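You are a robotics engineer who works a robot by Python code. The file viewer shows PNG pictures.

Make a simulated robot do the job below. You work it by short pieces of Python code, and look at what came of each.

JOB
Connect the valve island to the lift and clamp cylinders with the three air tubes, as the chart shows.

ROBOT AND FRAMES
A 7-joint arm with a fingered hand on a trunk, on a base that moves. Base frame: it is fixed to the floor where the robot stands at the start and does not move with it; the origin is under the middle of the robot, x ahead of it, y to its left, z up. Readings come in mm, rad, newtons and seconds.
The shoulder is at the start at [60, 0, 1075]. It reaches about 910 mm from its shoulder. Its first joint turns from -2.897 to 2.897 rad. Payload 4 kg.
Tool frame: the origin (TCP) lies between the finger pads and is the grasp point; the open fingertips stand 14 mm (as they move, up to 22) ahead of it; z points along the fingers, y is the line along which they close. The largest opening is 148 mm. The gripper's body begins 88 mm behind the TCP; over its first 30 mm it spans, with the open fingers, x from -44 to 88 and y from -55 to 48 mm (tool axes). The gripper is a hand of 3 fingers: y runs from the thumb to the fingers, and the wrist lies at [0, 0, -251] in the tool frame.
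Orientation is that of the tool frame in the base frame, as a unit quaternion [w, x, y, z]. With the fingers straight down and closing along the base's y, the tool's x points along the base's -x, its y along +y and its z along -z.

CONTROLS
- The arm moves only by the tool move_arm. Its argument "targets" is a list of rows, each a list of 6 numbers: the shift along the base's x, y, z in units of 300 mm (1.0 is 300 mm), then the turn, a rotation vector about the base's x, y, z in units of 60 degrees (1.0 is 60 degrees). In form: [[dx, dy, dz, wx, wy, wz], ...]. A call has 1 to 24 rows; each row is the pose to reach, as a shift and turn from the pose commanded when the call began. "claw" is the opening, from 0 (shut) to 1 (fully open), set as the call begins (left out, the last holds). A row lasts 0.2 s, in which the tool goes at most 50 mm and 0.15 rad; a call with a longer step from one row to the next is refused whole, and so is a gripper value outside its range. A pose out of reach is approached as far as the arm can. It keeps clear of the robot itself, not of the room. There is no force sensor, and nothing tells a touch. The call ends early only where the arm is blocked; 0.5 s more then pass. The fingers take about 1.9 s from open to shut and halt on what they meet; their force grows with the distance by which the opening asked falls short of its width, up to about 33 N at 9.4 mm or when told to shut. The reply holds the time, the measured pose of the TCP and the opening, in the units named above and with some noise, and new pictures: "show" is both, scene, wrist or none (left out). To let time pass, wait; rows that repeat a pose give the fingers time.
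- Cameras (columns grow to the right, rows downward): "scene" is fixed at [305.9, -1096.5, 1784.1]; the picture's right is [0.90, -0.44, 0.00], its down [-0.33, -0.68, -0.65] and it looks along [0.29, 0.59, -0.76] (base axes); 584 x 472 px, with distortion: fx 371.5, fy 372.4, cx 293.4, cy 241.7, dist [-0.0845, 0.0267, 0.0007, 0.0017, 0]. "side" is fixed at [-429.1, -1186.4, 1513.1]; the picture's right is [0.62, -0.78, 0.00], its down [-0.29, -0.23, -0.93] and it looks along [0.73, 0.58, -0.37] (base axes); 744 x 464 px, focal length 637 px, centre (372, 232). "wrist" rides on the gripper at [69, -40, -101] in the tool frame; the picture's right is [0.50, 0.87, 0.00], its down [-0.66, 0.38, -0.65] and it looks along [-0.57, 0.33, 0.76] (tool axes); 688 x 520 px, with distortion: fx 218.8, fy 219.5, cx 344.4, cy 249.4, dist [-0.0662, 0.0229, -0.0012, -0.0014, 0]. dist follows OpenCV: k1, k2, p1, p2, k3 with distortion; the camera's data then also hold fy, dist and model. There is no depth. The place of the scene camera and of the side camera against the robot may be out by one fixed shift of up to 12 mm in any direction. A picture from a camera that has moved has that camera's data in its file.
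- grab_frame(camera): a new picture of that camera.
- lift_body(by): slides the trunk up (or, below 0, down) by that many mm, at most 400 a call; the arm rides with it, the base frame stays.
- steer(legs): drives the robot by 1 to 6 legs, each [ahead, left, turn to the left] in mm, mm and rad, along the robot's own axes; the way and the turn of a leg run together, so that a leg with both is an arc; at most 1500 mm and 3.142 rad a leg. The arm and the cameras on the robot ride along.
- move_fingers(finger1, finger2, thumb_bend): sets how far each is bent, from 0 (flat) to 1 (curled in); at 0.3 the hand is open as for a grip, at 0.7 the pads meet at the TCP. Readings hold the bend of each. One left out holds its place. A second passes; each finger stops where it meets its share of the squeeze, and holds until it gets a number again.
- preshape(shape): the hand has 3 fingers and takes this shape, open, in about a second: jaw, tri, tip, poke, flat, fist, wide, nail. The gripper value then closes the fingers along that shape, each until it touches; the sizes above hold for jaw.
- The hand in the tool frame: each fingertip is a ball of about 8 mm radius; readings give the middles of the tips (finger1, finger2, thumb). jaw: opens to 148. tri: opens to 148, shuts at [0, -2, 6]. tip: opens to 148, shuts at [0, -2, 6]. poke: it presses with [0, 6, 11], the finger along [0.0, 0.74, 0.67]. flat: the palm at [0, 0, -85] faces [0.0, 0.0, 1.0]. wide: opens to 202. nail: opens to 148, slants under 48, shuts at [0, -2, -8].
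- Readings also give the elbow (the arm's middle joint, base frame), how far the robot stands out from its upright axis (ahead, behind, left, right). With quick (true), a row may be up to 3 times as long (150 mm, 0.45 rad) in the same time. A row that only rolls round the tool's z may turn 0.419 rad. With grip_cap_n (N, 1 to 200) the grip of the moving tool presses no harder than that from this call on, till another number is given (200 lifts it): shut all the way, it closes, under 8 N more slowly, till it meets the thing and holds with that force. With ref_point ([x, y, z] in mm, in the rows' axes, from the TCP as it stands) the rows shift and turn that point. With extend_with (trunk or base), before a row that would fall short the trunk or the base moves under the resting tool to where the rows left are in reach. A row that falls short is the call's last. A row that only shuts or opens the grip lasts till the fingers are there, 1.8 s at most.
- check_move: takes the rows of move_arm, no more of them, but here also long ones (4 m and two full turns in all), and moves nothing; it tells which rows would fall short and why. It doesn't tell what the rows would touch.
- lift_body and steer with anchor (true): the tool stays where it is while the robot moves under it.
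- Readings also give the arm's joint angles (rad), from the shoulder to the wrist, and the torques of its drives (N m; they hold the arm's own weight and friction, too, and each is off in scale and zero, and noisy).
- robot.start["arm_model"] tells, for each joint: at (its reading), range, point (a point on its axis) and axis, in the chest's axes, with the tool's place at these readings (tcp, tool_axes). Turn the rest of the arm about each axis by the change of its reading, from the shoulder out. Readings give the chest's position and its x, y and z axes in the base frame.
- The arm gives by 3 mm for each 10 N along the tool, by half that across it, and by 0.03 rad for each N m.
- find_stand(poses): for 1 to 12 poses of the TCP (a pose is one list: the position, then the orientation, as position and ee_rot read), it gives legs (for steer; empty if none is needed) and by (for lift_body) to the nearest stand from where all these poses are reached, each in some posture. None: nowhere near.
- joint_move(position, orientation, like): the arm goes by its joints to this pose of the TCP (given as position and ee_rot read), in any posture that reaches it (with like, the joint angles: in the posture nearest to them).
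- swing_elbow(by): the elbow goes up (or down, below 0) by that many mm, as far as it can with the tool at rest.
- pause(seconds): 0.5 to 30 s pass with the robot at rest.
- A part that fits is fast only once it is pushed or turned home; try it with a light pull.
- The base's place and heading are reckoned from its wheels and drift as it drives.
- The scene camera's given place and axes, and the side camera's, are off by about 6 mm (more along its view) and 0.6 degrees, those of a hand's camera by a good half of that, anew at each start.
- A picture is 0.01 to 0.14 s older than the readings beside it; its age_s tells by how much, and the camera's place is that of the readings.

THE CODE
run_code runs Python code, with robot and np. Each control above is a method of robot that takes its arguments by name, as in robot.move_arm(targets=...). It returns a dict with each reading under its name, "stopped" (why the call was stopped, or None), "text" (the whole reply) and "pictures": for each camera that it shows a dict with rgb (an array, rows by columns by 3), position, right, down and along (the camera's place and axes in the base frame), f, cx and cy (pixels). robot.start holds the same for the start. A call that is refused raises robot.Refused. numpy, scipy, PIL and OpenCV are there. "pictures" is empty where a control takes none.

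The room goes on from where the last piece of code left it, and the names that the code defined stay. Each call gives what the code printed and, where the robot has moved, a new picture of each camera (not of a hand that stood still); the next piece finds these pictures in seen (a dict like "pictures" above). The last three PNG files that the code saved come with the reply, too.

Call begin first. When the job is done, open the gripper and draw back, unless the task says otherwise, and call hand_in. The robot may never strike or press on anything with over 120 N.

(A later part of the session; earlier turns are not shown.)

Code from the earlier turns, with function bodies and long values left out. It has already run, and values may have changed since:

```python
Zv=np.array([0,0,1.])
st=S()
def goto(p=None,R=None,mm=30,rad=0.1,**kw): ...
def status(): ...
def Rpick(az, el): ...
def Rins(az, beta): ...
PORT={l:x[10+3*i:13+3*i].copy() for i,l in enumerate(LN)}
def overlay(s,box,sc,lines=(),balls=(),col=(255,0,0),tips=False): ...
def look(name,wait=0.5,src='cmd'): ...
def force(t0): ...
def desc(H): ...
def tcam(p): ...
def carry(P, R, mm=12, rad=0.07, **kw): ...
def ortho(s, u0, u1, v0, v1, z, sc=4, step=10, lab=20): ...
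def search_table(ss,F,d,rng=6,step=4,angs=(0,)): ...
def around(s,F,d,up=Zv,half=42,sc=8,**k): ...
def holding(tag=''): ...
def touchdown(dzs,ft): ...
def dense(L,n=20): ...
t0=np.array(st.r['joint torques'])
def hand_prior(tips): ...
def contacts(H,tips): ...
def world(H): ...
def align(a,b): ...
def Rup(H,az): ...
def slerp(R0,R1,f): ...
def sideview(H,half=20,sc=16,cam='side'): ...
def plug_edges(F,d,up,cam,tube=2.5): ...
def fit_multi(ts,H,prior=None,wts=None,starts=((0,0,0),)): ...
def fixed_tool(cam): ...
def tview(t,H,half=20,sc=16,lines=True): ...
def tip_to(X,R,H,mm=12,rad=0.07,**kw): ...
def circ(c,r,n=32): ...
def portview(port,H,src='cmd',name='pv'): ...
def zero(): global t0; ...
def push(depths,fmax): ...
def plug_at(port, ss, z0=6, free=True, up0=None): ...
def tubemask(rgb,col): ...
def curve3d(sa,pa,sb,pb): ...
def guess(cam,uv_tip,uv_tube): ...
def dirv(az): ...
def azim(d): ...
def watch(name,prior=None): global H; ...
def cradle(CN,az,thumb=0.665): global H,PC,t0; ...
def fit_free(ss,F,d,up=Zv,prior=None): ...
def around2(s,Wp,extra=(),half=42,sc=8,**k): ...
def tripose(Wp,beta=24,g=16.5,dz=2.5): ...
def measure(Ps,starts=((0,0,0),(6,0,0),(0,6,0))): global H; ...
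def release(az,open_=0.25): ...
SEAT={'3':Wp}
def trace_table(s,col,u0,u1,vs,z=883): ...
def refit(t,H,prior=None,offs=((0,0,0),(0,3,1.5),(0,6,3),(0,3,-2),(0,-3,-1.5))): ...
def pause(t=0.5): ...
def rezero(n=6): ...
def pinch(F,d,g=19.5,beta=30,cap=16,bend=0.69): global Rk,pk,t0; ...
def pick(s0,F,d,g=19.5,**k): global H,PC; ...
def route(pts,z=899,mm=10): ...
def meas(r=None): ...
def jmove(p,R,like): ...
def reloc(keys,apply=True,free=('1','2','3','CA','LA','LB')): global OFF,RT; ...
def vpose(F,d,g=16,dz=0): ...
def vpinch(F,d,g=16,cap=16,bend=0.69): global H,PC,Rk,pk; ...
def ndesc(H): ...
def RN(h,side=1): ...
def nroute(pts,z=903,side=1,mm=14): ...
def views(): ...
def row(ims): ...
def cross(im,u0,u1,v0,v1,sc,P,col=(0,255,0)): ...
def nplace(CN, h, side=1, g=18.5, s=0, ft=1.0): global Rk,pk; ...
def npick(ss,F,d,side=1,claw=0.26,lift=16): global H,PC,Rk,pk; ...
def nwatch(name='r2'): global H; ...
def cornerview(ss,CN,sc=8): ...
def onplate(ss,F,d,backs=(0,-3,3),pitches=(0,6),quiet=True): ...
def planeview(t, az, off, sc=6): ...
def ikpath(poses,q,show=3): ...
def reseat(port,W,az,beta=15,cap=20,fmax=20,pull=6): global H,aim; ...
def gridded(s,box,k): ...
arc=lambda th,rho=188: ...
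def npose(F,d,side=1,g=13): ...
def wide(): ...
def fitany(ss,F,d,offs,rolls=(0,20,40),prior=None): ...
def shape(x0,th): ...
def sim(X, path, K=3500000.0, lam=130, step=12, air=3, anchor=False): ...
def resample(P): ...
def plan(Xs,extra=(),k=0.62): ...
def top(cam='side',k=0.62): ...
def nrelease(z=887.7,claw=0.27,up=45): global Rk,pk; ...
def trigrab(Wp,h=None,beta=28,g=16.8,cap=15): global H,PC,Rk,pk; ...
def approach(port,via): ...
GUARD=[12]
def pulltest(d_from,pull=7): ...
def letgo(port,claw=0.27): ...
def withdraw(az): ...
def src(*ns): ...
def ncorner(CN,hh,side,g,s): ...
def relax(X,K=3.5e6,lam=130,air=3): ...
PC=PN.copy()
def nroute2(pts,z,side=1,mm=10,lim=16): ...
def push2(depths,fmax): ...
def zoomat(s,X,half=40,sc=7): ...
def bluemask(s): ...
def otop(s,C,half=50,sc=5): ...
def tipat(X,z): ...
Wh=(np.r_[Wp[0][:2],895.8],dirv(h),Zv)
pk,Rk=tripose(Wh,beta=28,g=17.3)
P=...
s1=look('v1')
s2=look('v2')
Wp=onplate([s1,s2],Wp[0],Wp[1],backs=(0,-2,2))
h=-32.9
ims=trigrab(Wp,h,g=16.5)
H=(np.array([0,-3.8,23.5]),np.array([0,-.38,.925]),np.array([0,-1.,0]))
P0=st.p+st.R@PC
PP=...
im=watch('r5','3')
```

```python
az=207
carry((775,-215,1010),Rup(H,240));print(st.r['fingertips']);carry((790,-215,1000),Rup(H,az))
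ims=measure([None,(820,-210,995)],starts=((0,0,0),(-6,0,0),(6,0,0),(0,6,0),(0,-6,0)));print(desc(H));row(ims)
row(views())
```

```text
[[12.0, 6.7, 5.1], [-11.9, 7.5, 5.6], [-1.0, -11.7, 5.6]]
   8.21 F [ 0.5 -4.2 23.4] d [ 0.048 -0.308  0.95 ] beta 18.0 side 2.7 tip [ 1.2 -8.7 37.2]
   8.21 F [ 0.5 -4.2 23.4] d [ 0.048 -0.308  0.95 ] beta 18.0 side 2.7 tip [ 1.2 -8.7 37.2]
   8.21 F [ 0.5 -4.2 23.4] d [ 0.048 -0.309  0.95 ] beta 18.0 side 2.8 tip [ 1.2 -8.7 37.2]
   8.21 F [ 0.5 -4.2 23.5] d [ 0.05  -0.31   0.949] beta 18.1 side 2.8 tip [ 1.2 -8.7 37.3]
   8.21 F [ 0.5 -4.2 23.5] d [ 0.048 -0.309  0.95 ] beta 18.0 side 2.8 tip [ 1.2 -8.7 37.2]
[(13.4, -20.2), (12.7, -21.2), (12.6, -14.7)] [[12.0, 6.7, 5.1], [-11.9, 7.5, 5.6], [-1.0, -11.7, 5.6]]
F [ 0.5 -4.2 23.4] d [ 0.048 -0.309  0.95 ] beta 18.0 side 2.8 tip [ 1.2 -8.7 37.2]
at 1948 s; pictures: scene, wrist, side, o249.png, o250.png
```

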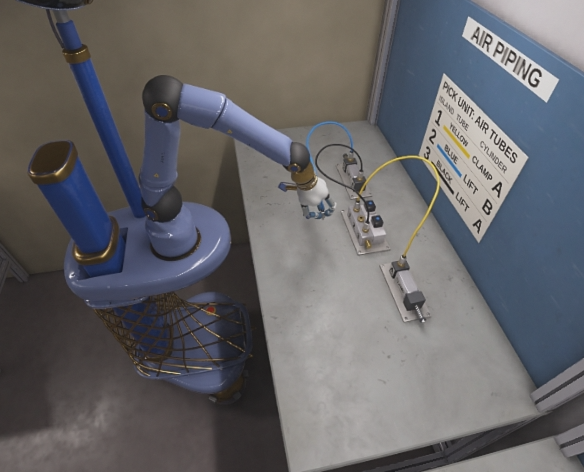

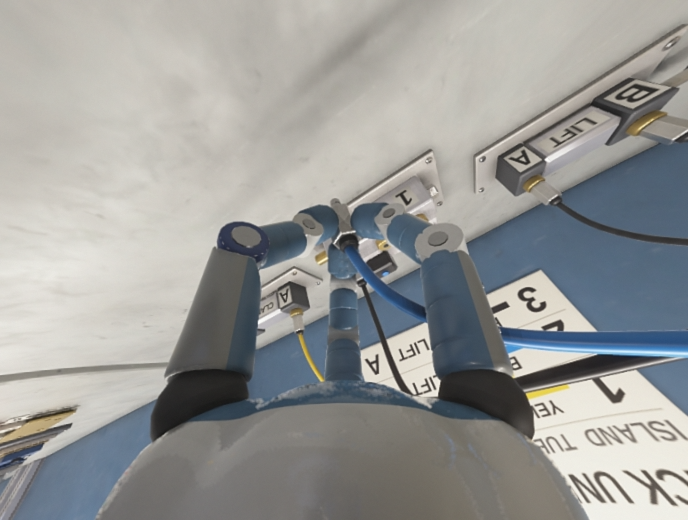

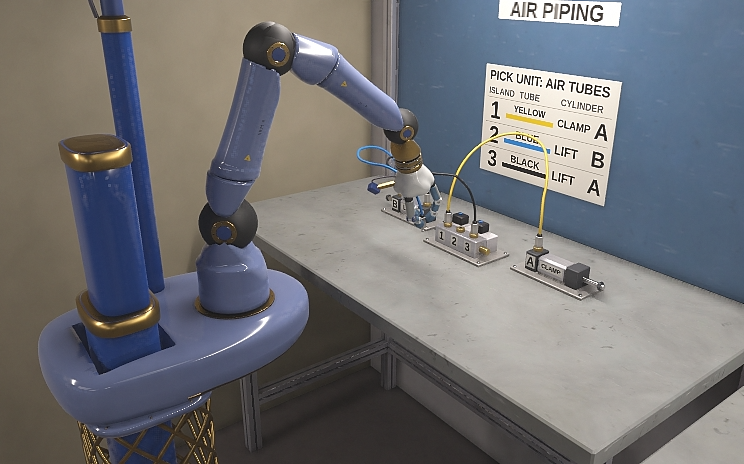

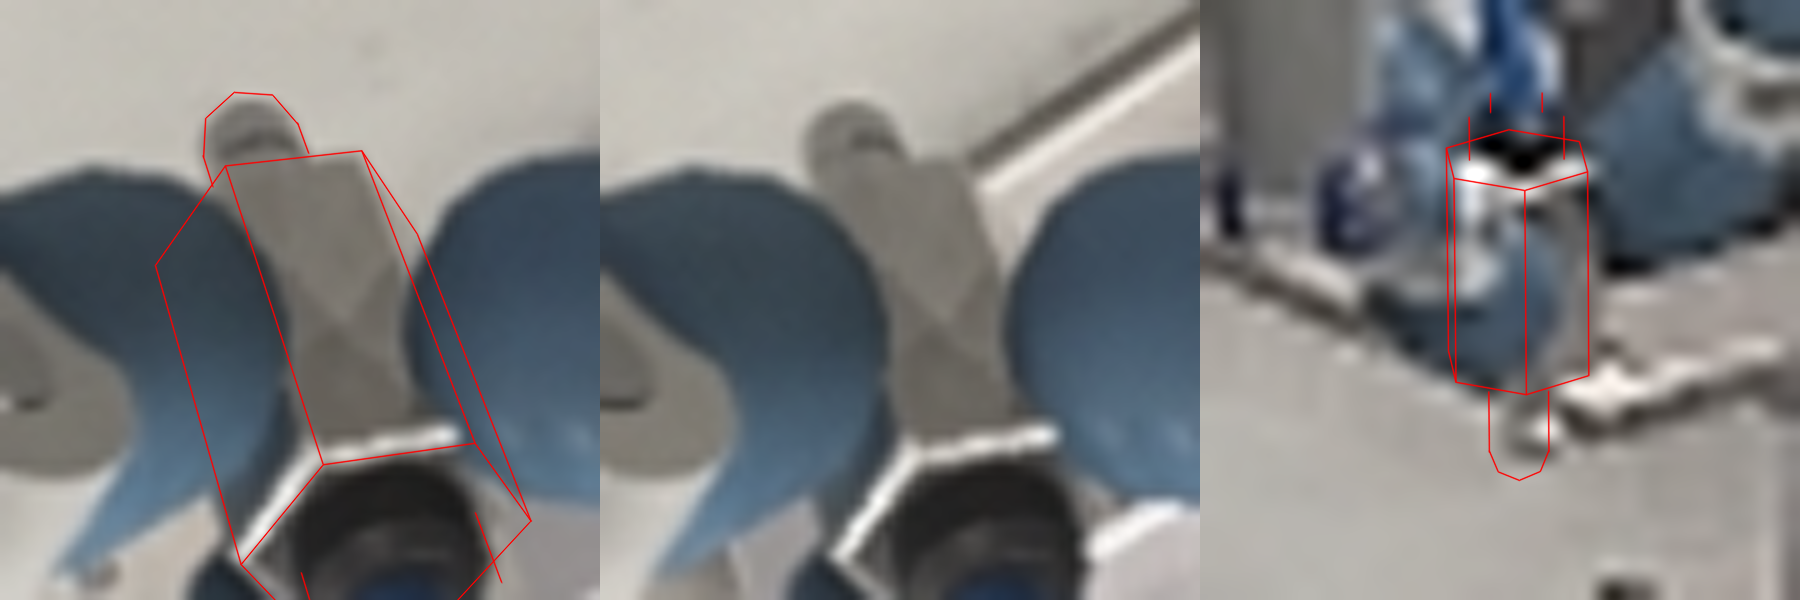

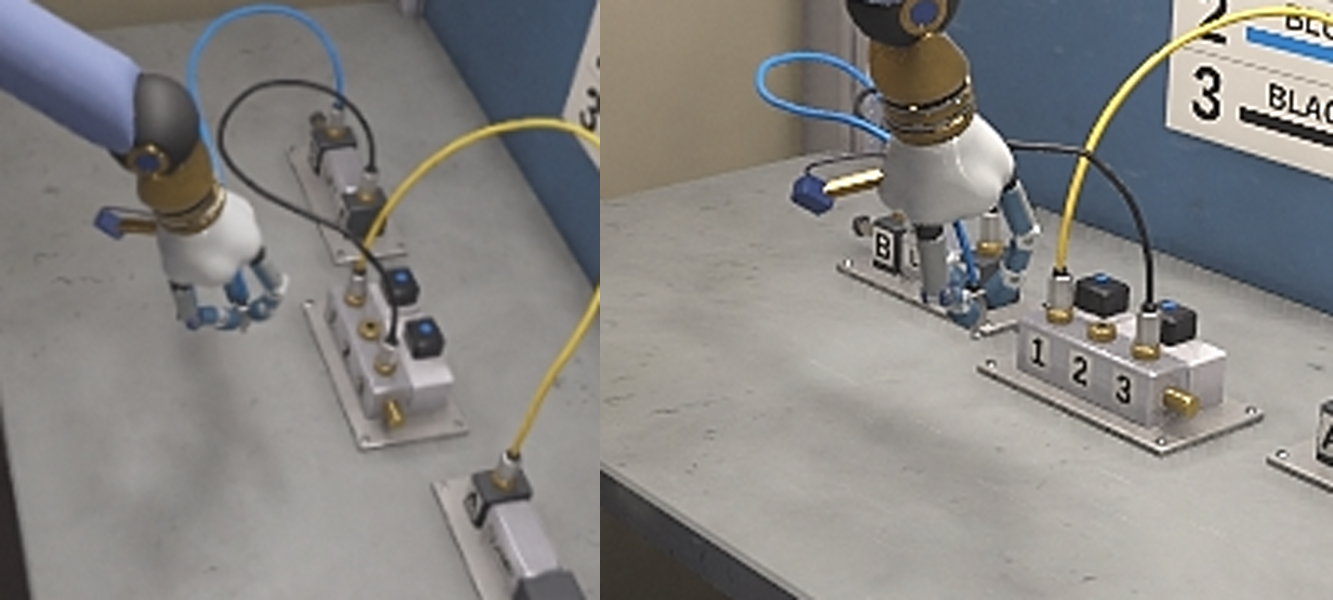

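```python
d_=np.array([0.035,-0.315,0.949]);d_/=np.linalg.norm(d_);H=(np.array([0.35,-4.2,23.3]),d_,H[2])
Ri=Rup(H,az);port='2'
tip_to(PORT[port]+[-110,0,14],Ri,H,mm=8);tip_to(PORT[port]+[-50,0,14],Ri,H,mm=7)
im=watch('r5','3');row([im]+views())
```

```text
r5 score 7.5 F [ 0.4 -3.9 23.7] d [ 0.038 -0.292  0.956] beta 17.0 side 2.2 tip [ 1.  -8.1 37.6] [(13.7, -20.8), (12.8, -21.1), (12.8, -15.1)] [[12.7, 6.4, 4.6], [-11.9, 7.5, 5.6], [-1.0, -11.7, 5.6]]
at 1952 s; pictures: scene, wrist, side, o251.png
```

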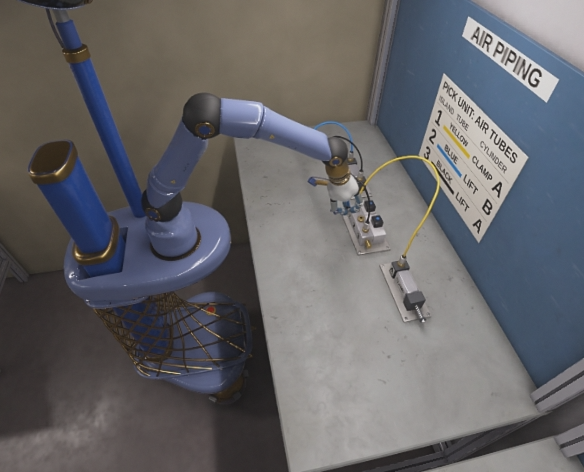

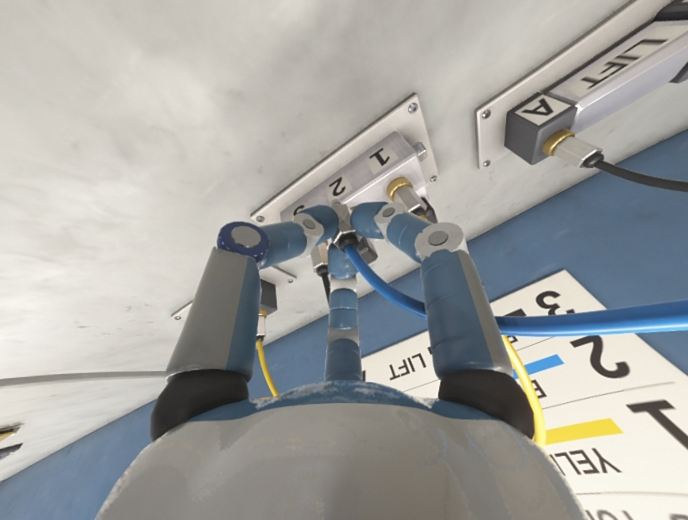

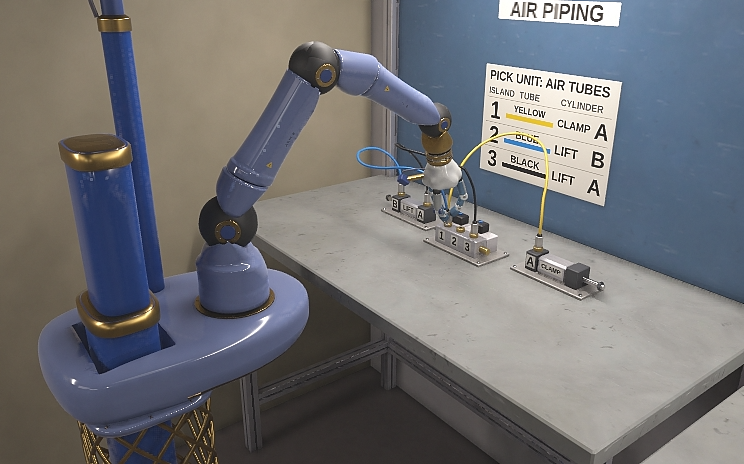

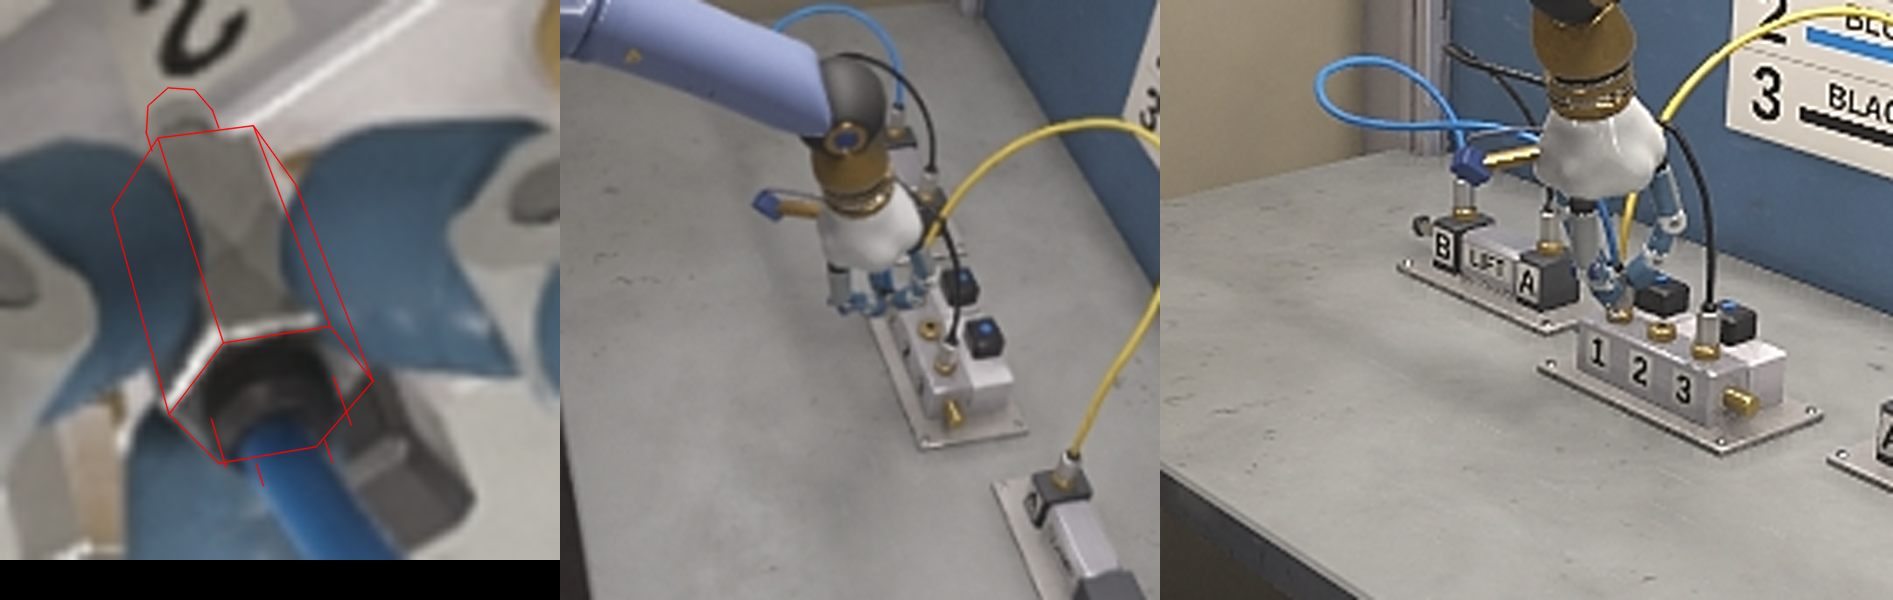

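```python
zero()
for du in (-35,-20,-10,0):
    tip_to(PORT[port]+[du,0,16],Ri,H,mm=5);pause();f=force(t0);print(du,f.round(1),st.r['fingertips'])
    if np.linalg.norm(f)>5: break
a=portview(port,H)
tip_to(PORT[port]+[0,0,3],Ri,H,mm=4);b=portview(port,H);print(force(t0).round(1));status()
row([a[0],b[0],b[1]]);row([b[2],b[3]]);row(views())
```

```text
-35 [ 0.4 -0.1 -0.8] [[12.7, 6.4, 4.6], [-11.9, 7.5, 5.6], [-1.0, -11.7, 5.6]]
-20 [ 1.  -0.2 -2.2] [[12.7, 6.4, 4.6], [-11.9, 7.5, 5.6], [-1.0, -11.7, 5.6]]
-10 [ 1.4 -0.  -3.1] [[12.7, 6.4, 4.6], [-11.9, 7.5, 5.6], [-1.0, -11.7, 5.6]]
0 [ 1.7 -0.2 -3.5] [[12.7, 6.4, 4.6], [-11.9, 7.5, 5.6], [-1.0, -11.7, 5.6]]
[ 1.8 -0.1 -3.6]
t 1960.6 p [ 947.3 -205.4  986. ] err [-0.8  2.5  1.3] rot err deg [ 0.13 -0.22 -0.16] 
 q [0.379, 0.607, 0.363, 1.466, -0.08, 0.806, -0.541] elbow [ 571. -232. 1335.] 
 open 14.2 [0.67, 0.67, 0.67] [[12.7, 6.4, 4.6], [-11.9, 7.5, 5.6], [-1.0, -11.7, 5.6]]
at 1961 s; pictures: scene, wrist, side, o252.png, o253.png, o254.png
```

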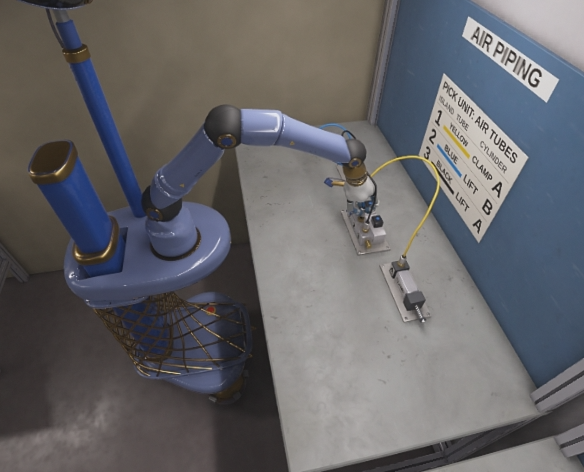

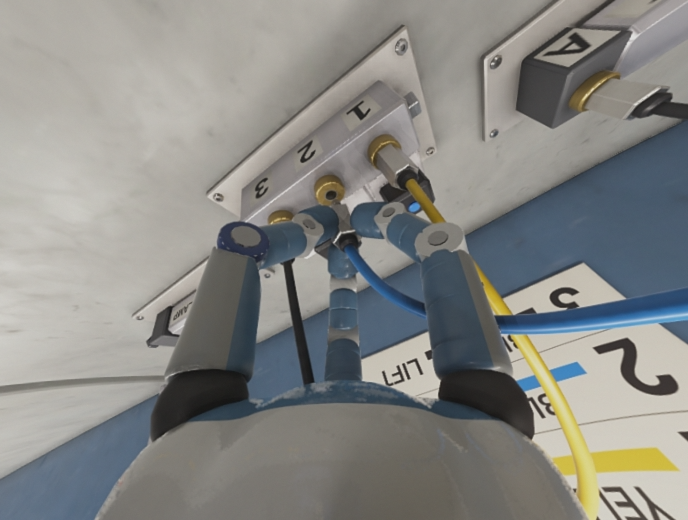

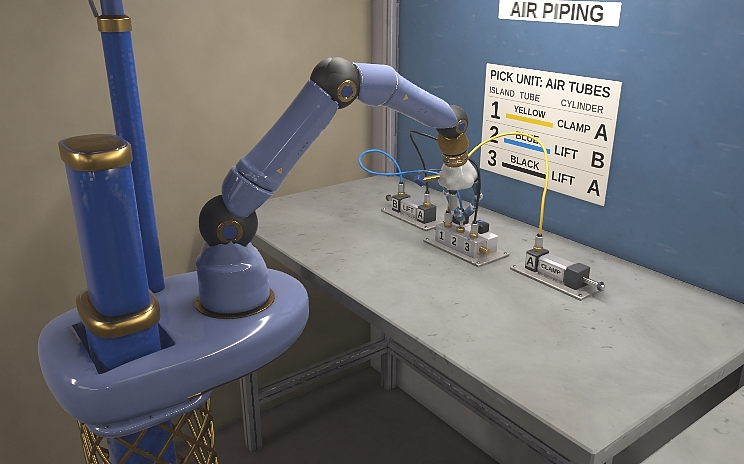

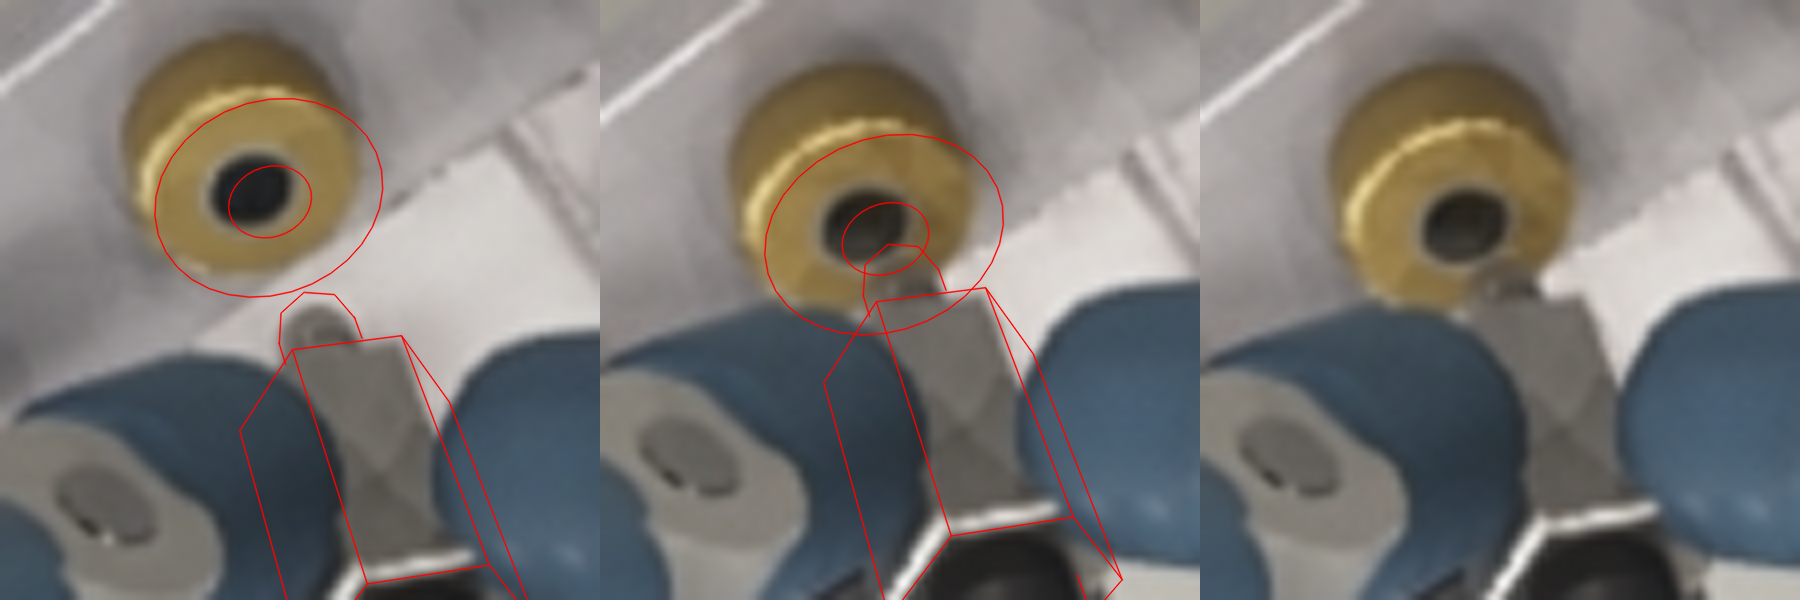

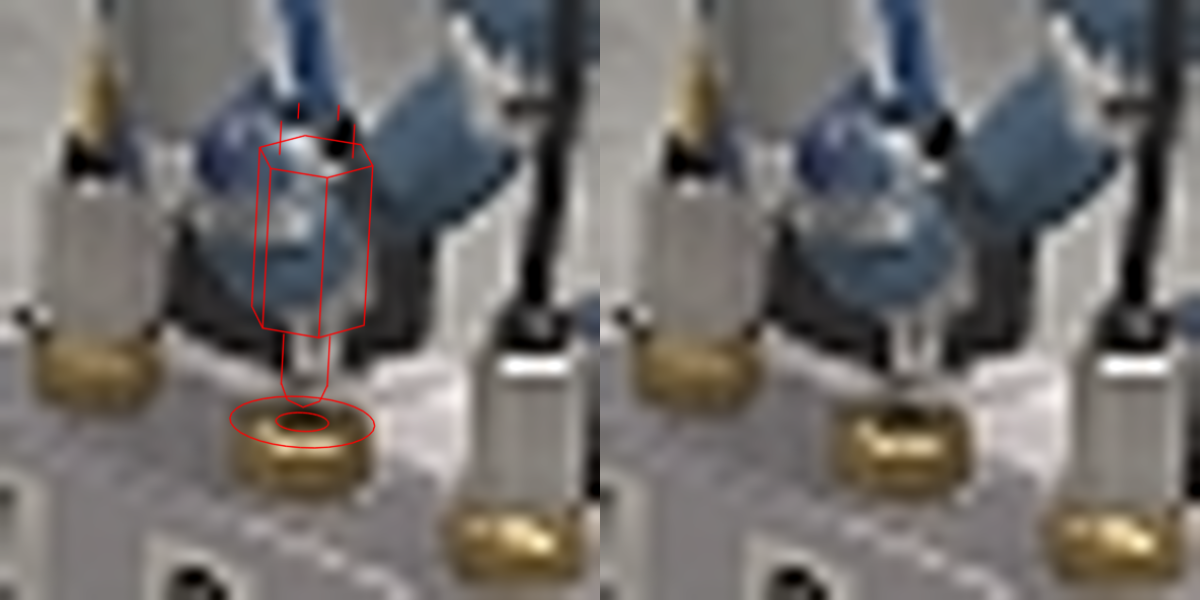

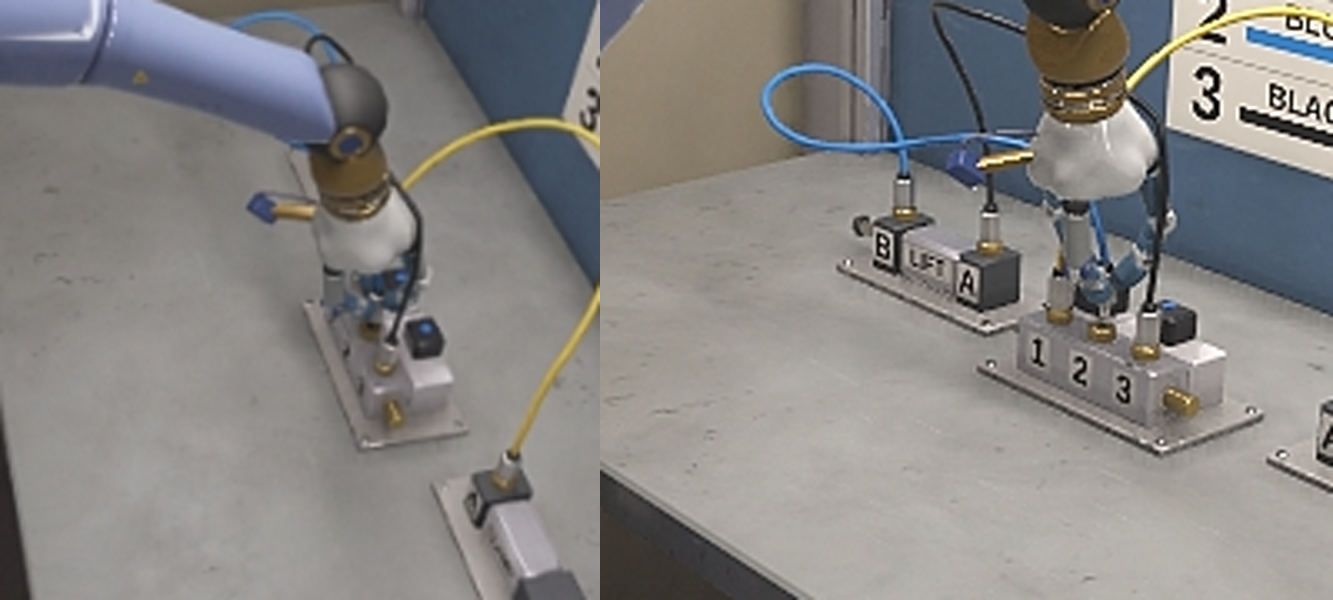

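```python
aim=PORT[port]+np.array([-3.0,-0.8,0])
tip_to(aim+[0,0,3],Ri,H);zero();a=portview(port,H)
dp=push([0,2,4,6,8],3.5)
b=portview(port,H);row([a[1],b[1],b[3]])
```

```text
depth 0 F [ 0.   0.  -0.1] err [-1.3  0.8  0.7] [[12.7, 6.4, 4.6], [-11.9, 7.5, 5.6], [-1.0, -11.7, 5.6]]
depth 2 F [ 0.  -0.1  0.2] err [-1.9  2.2  0.7] [[12.7, 6.4, 4.6], [-11.9, 7.5, 5.6], [-1.0, -11.7, 5.6]]
depth 4 F [-0.2  0.8  0.3] err [0.  1.1 0.9] [[12.7, 6.4, 4.6], [-11.9, 7.5, 5.6], [-1.0, -11.7, 5.6]]
depth 6 F [-0.1  0.7  1.4] err [0.6 1.4 1.1] [[12.7, 6.4, 4.6], [-11.9, 7.5, 5.6], [-1.0, -11.7, 5.6]]
depth 8 F [-0.   0.5  4.1] err [-1.2  2.1  3.3] [[12.7, 6.4, 4.6], [-11.9, 7.5, 5.6], [-1.0, -11.7, 5.6]]
at 1968 s; pictures: scene, wrist, side, o255.png
```

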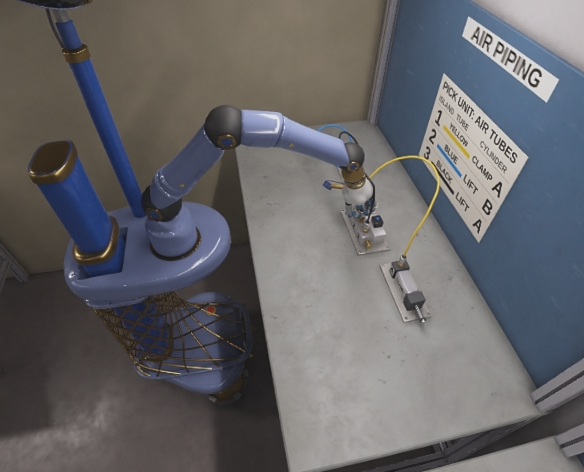

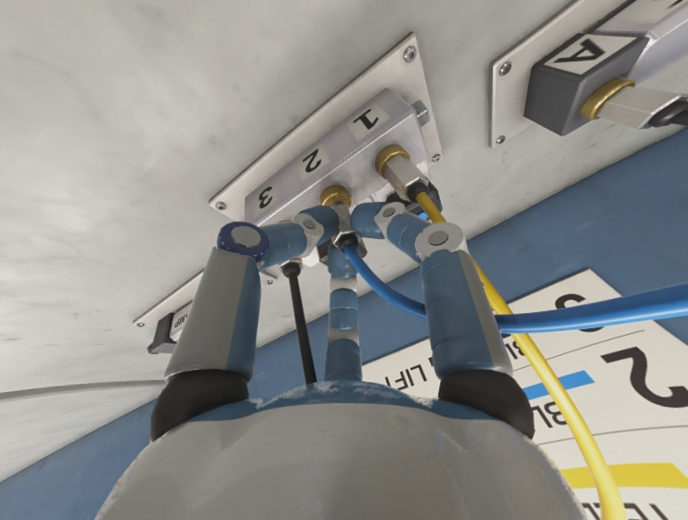

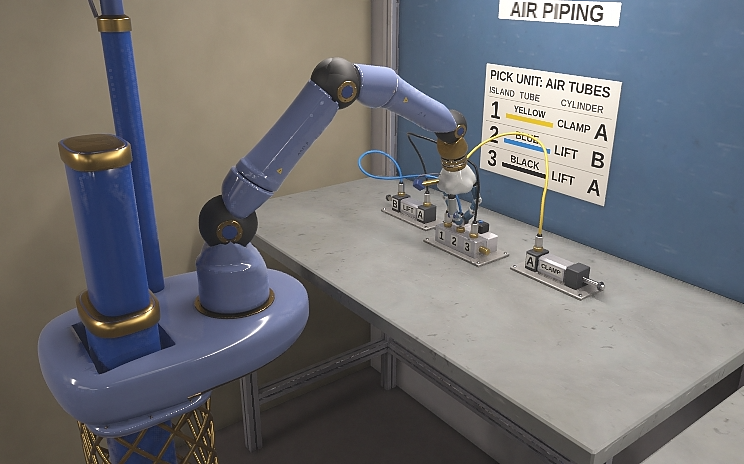

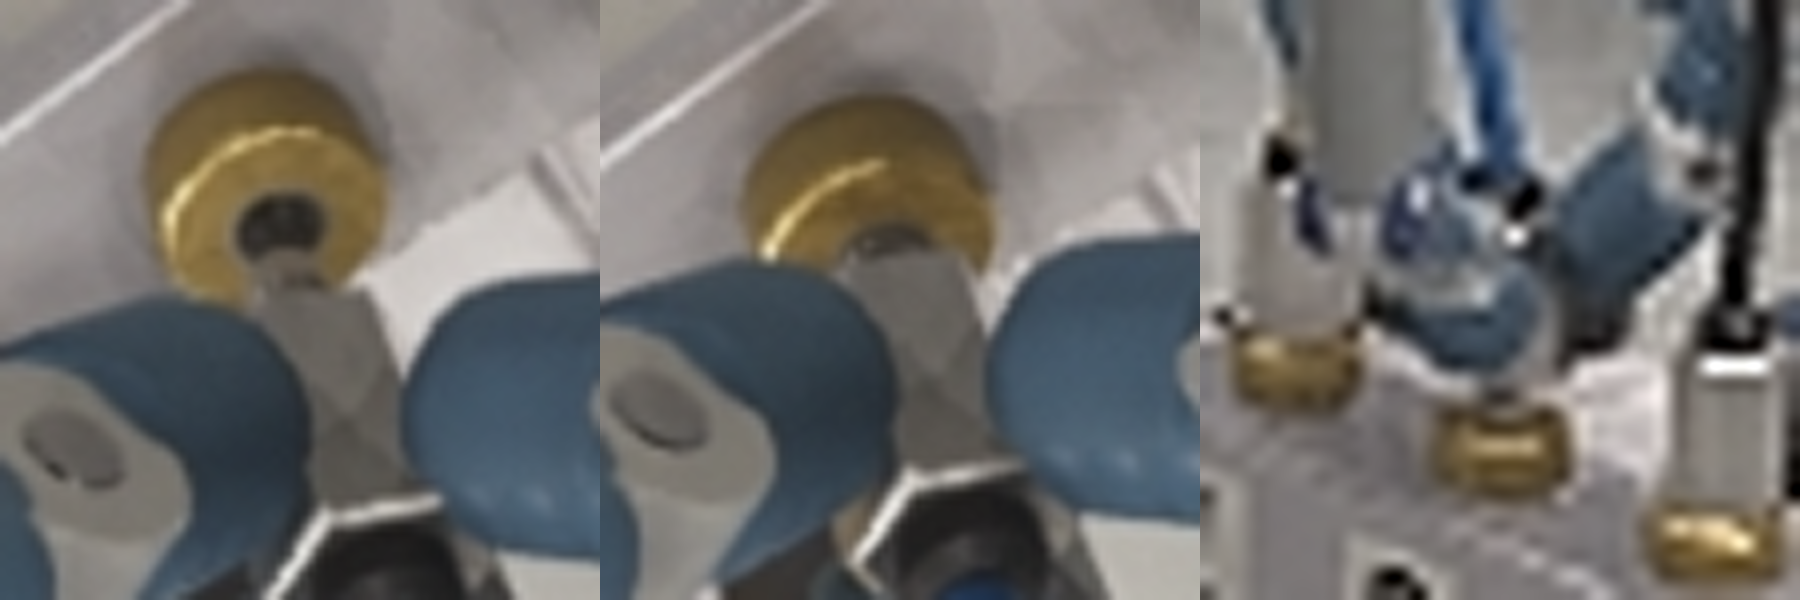

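```python
aim=aim+[0,0.4,0];GUARD[0]=22
goto(claw=0.0,grip_cap_n=22);pause(1.0);print(force(t0).round(1))
dp=push2([9,10.5,12,13.5,15,16.5,18,19,20,21,22,23,24,25,26,27],26)
b=portview(port,H);row([b[1],b[3]])
```

```text
[-0.3  0.3  3.7]
depth 9 F [0.1 0.3 4.9] actual 4.9 [-0.7  0.8] [[12.7, 6.4, 4.6], [-10.6, 8.0, 4.4], [0.5, -12.4, 3.8]]
depth 10.5 F [0.5 0.1 3.9] actual 7.5 [-1.6  0.7] [[12.7, 6.4, 4.6], [-10.6, 8.0, 4.4], [0.4, -10.8, 4.5]]
depth 12 F [0.9 0.3 5.7] actual 8.8 [-2.1  1.5] [[12.9, 6.2, 5.0], [-10.6, 8.0, 4.4], [0.4, -10.8, 4.5]]
depth 13.5 F [1.5 0.4 7.8] actual 9.1 [-2.4  1.4] [[12.9, 6.2, 5.0], [-10.6, 8.0, 4.4], [0.4, -10.8, 4.5]]
depth 15 F [ 1.  -0.7 11.4] actual 8.8 [-1.5  0.8] [[12.9, 6.2, 5.0], [-10.7, 7.8, 5.1], [0.4, -10.8, 4.5]]
depth 16.5 F [ 1.3  0.  13.6] actual 9.2 [-1.7  0.6] [[12.9, 6.2, 5.0], [-10.7, 7.8, 5.1], [0.4, -10.8, 4.5]]
depth 18 F [ 1.6 -0.  15.1] actual 10.6 [-2.4  0.9] [[12.9, 6.2, 5.0], [-10.7, 7.8, 5.1], [0.4, -10.8, 4.5]]
depth 19 F [ 1.6  0.2 16.2] actual 10.8 [-2.4  0.8] [[12.9, 6.2, 5.0], [-10.7, 7.8, 5.1], [0.4, -10.8, 4.5]]
depth 20 F [ 1.6 -0.4 17.4] actual 11.3 [-0.8  0.7] [[12.9, 6.2, 5.0], [-10.7, 7.8, 5.1], [0.4, -10.8, 4.5]]
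depth 21 F [ 1.7 -0.  18.2] actual 11.6 [-0.8  0.5] [[12.9, 6.2, 5.0], [-10.7, 7.8, 5.1], [0.0, -9.3, 4.0]]
depth 22 F [ 1.6 -0.8 19.3] actual 10.7 [-0.7  2.1] [[12.9, 6.2, 5.0], [-10.7, 7.8, 5.1], [0.0, -9.3, 4.0]]
depth 23 F [ 1.8  0.1 20.1] actual 11.1 [-0.8  1.8] [[12.2, 7.4, 5.0], [-10.7, 7.8, 5.1], [0.0, -9.3, 4.0]]
depth 24 F [ 2.8  0.4 15.8] actual 16.2 [-0.9  1.6] [[12.2, 7.4, 5.0], [-11.8, 7.6, 4.5], [0.0, -9.3, 4.0]]
  drop
depth 25 F [ 3.3  0.2 18.3] actual 16.4 [-1.1  1.5] [[12.2, 7.4, 5.0], [-11.8, 7.6, 4.5], [0.0, -9.3, 4.0]]
depth 26 F [ 3.3  0.2 18.1] actual 16.4 [-1.1  1.5] [[12.2, 7.4, 5.0], [-11.8, 7.6, 4.5], [0.0, -9.3, 4.0]]
at 1984 s; pictures: scene, wrist, side, o256.png
```

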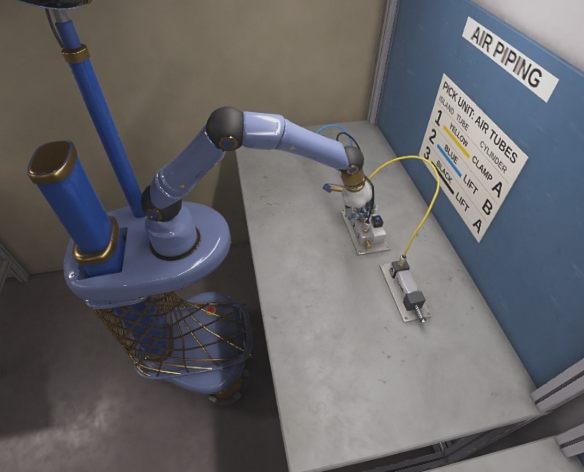

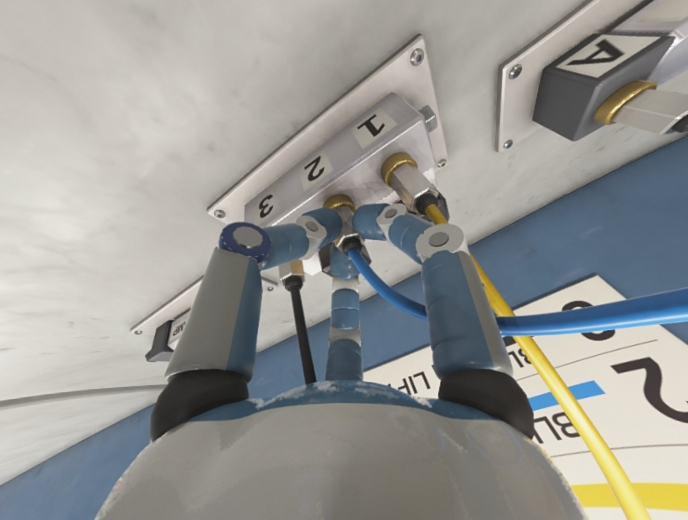

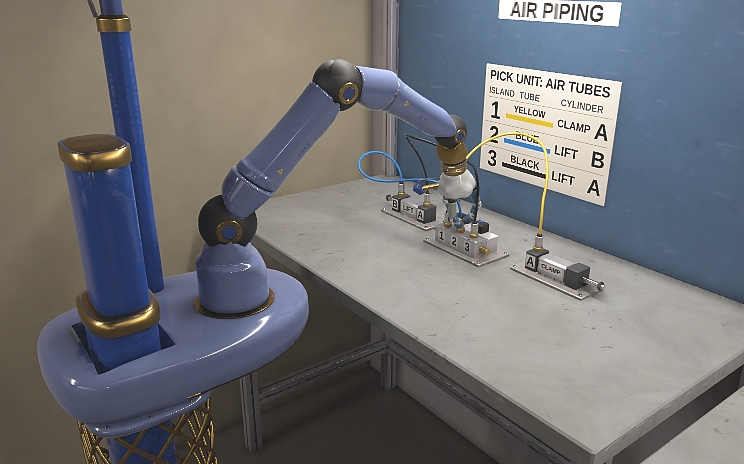

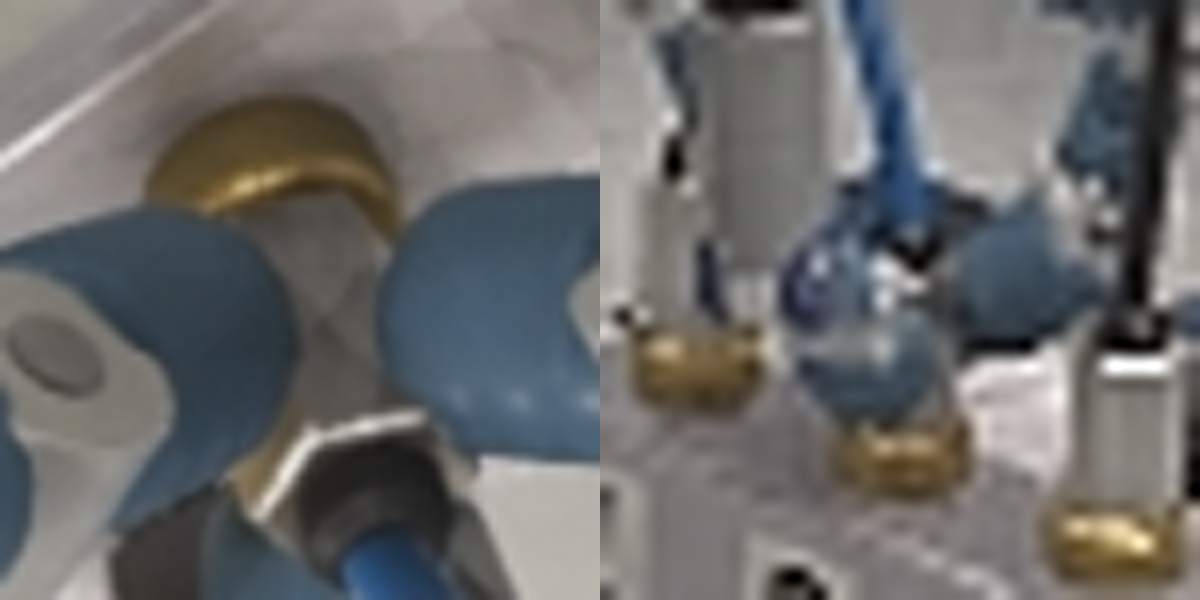

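```python
push2([27,28],24)
pulltest(20.5,6);GUARD[0]=12
goto(claw=0.19,grip_cap_n=8);pause(1.2);print(force(t0).round(1),st.r['fingertips'])
s0=look('g0');goto(st.p+[0,0,8],mm=4);s1=look('g1');print(force(t0).round(1))
W=plug_at(port,[s0,s1],(0,2,4));SEAT[port]=W
row([around(s0,*W,half=38,sc=8),overlay(s1,(270,130,450,310),4)])
```

```text
depth 27 F [ 2.   0.5 20.3] actual 16.7 [-1.   1.5] [[12.2, 7.4, 5.0], [-12.9, 9.3, 4.5], [0.7, -10.6, 3.3]]
depth 28 F [ 3.1  0.3 22.1] actual 16.6 [-1.6  1.2] [[10.4, 7.6, 4.8], [-12.9, 9.3, 4.5], [0.0, -9.7, 3.1]]
back 20.5 [ 2.2 -0.9  9.9] actual 15.8
back 19.0 [3.9 0.  6.7] actual 15.6
back 17.5 [4.1 0.  4.4] actual 15.4
back 16.0 [4.2 0.  0.5] actual 15.1
back 14.5 [ 3.8  0.1 -1.7] actual 14.9
back 13.0 [ 3.6  0.1 -3.9] actual 14.6
back 11.5 [ 3.1 -0.2 -6.4] actual 15.3
rest at 16.0 [ 3.9 -0.   1.5]
[ 0.4 -0.2 -0. ] [[18.4, 10.6, 5.2], [-19.1, 11.5, 5.3], [-0.3, -22.2, 5.6]]
[ 0.  -0.   0.4]
port 2 score 9.3 gap -0.9 tilt deg [2.  0.2] off [-0.3 -0.7] roll 29.0
at 1999 s; pictures: scene, wrist, side, o257.png
```

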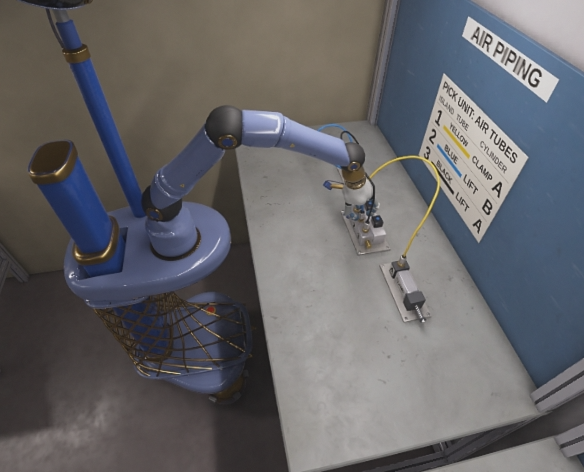

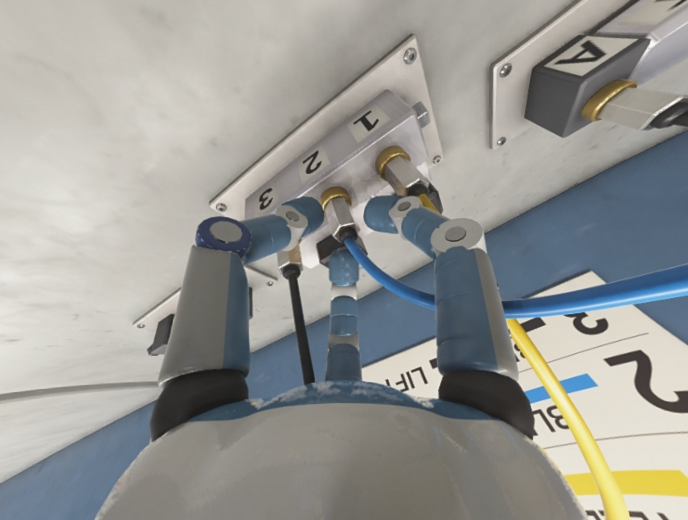

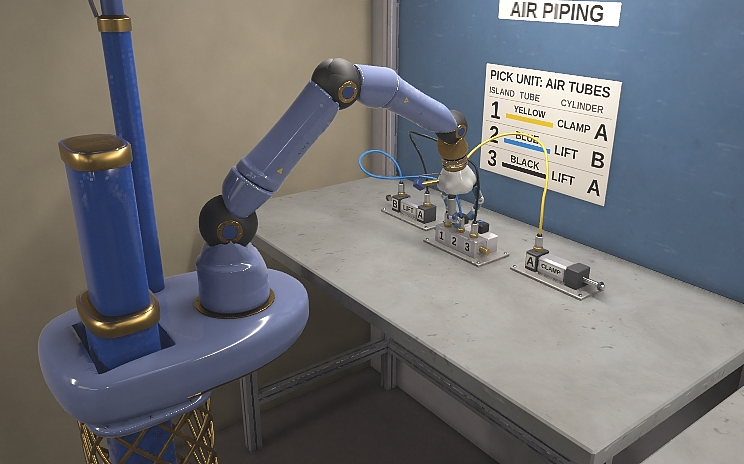

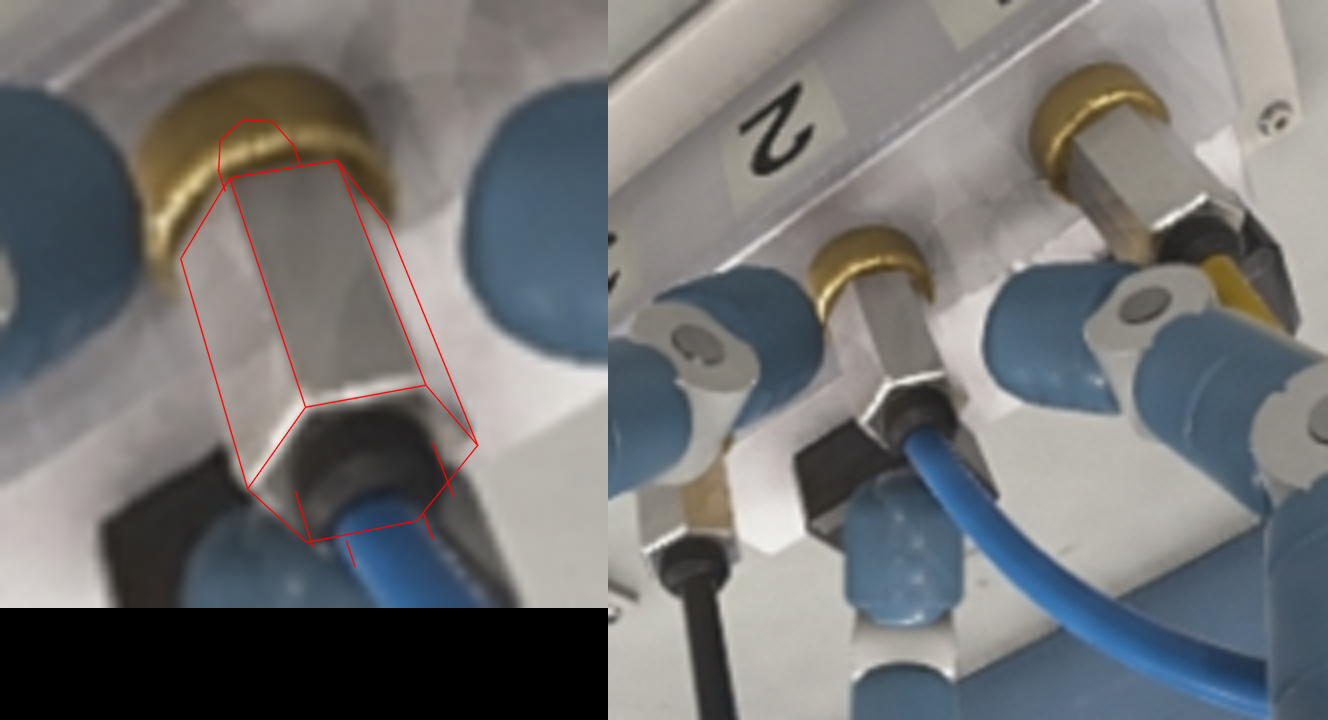

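```python
goto(st.p+[-1,0,10],mm=4);p0=st.p.copy();zero();ims=[]
for du,dv in ((-10,-1),(-22,-1),(-35,1),(-55,0)):
    goto(p0+[du,dv,0],mm=5);s=look('w1');print(du,force(t0).round(1))
    if du in(-22,-55): ims.append(s['rgb'])
row(ims);row(views())
```

```text
-10 [-0.3  0.1  1.1]
-22 [-0.6 -0.   1.8]
-35 [-1.2 -0.   3. ]
-55 [-1.6  0.   4. ]
at 2008 s; pictures: scene, wrist, side, o258.png, o259.png
```

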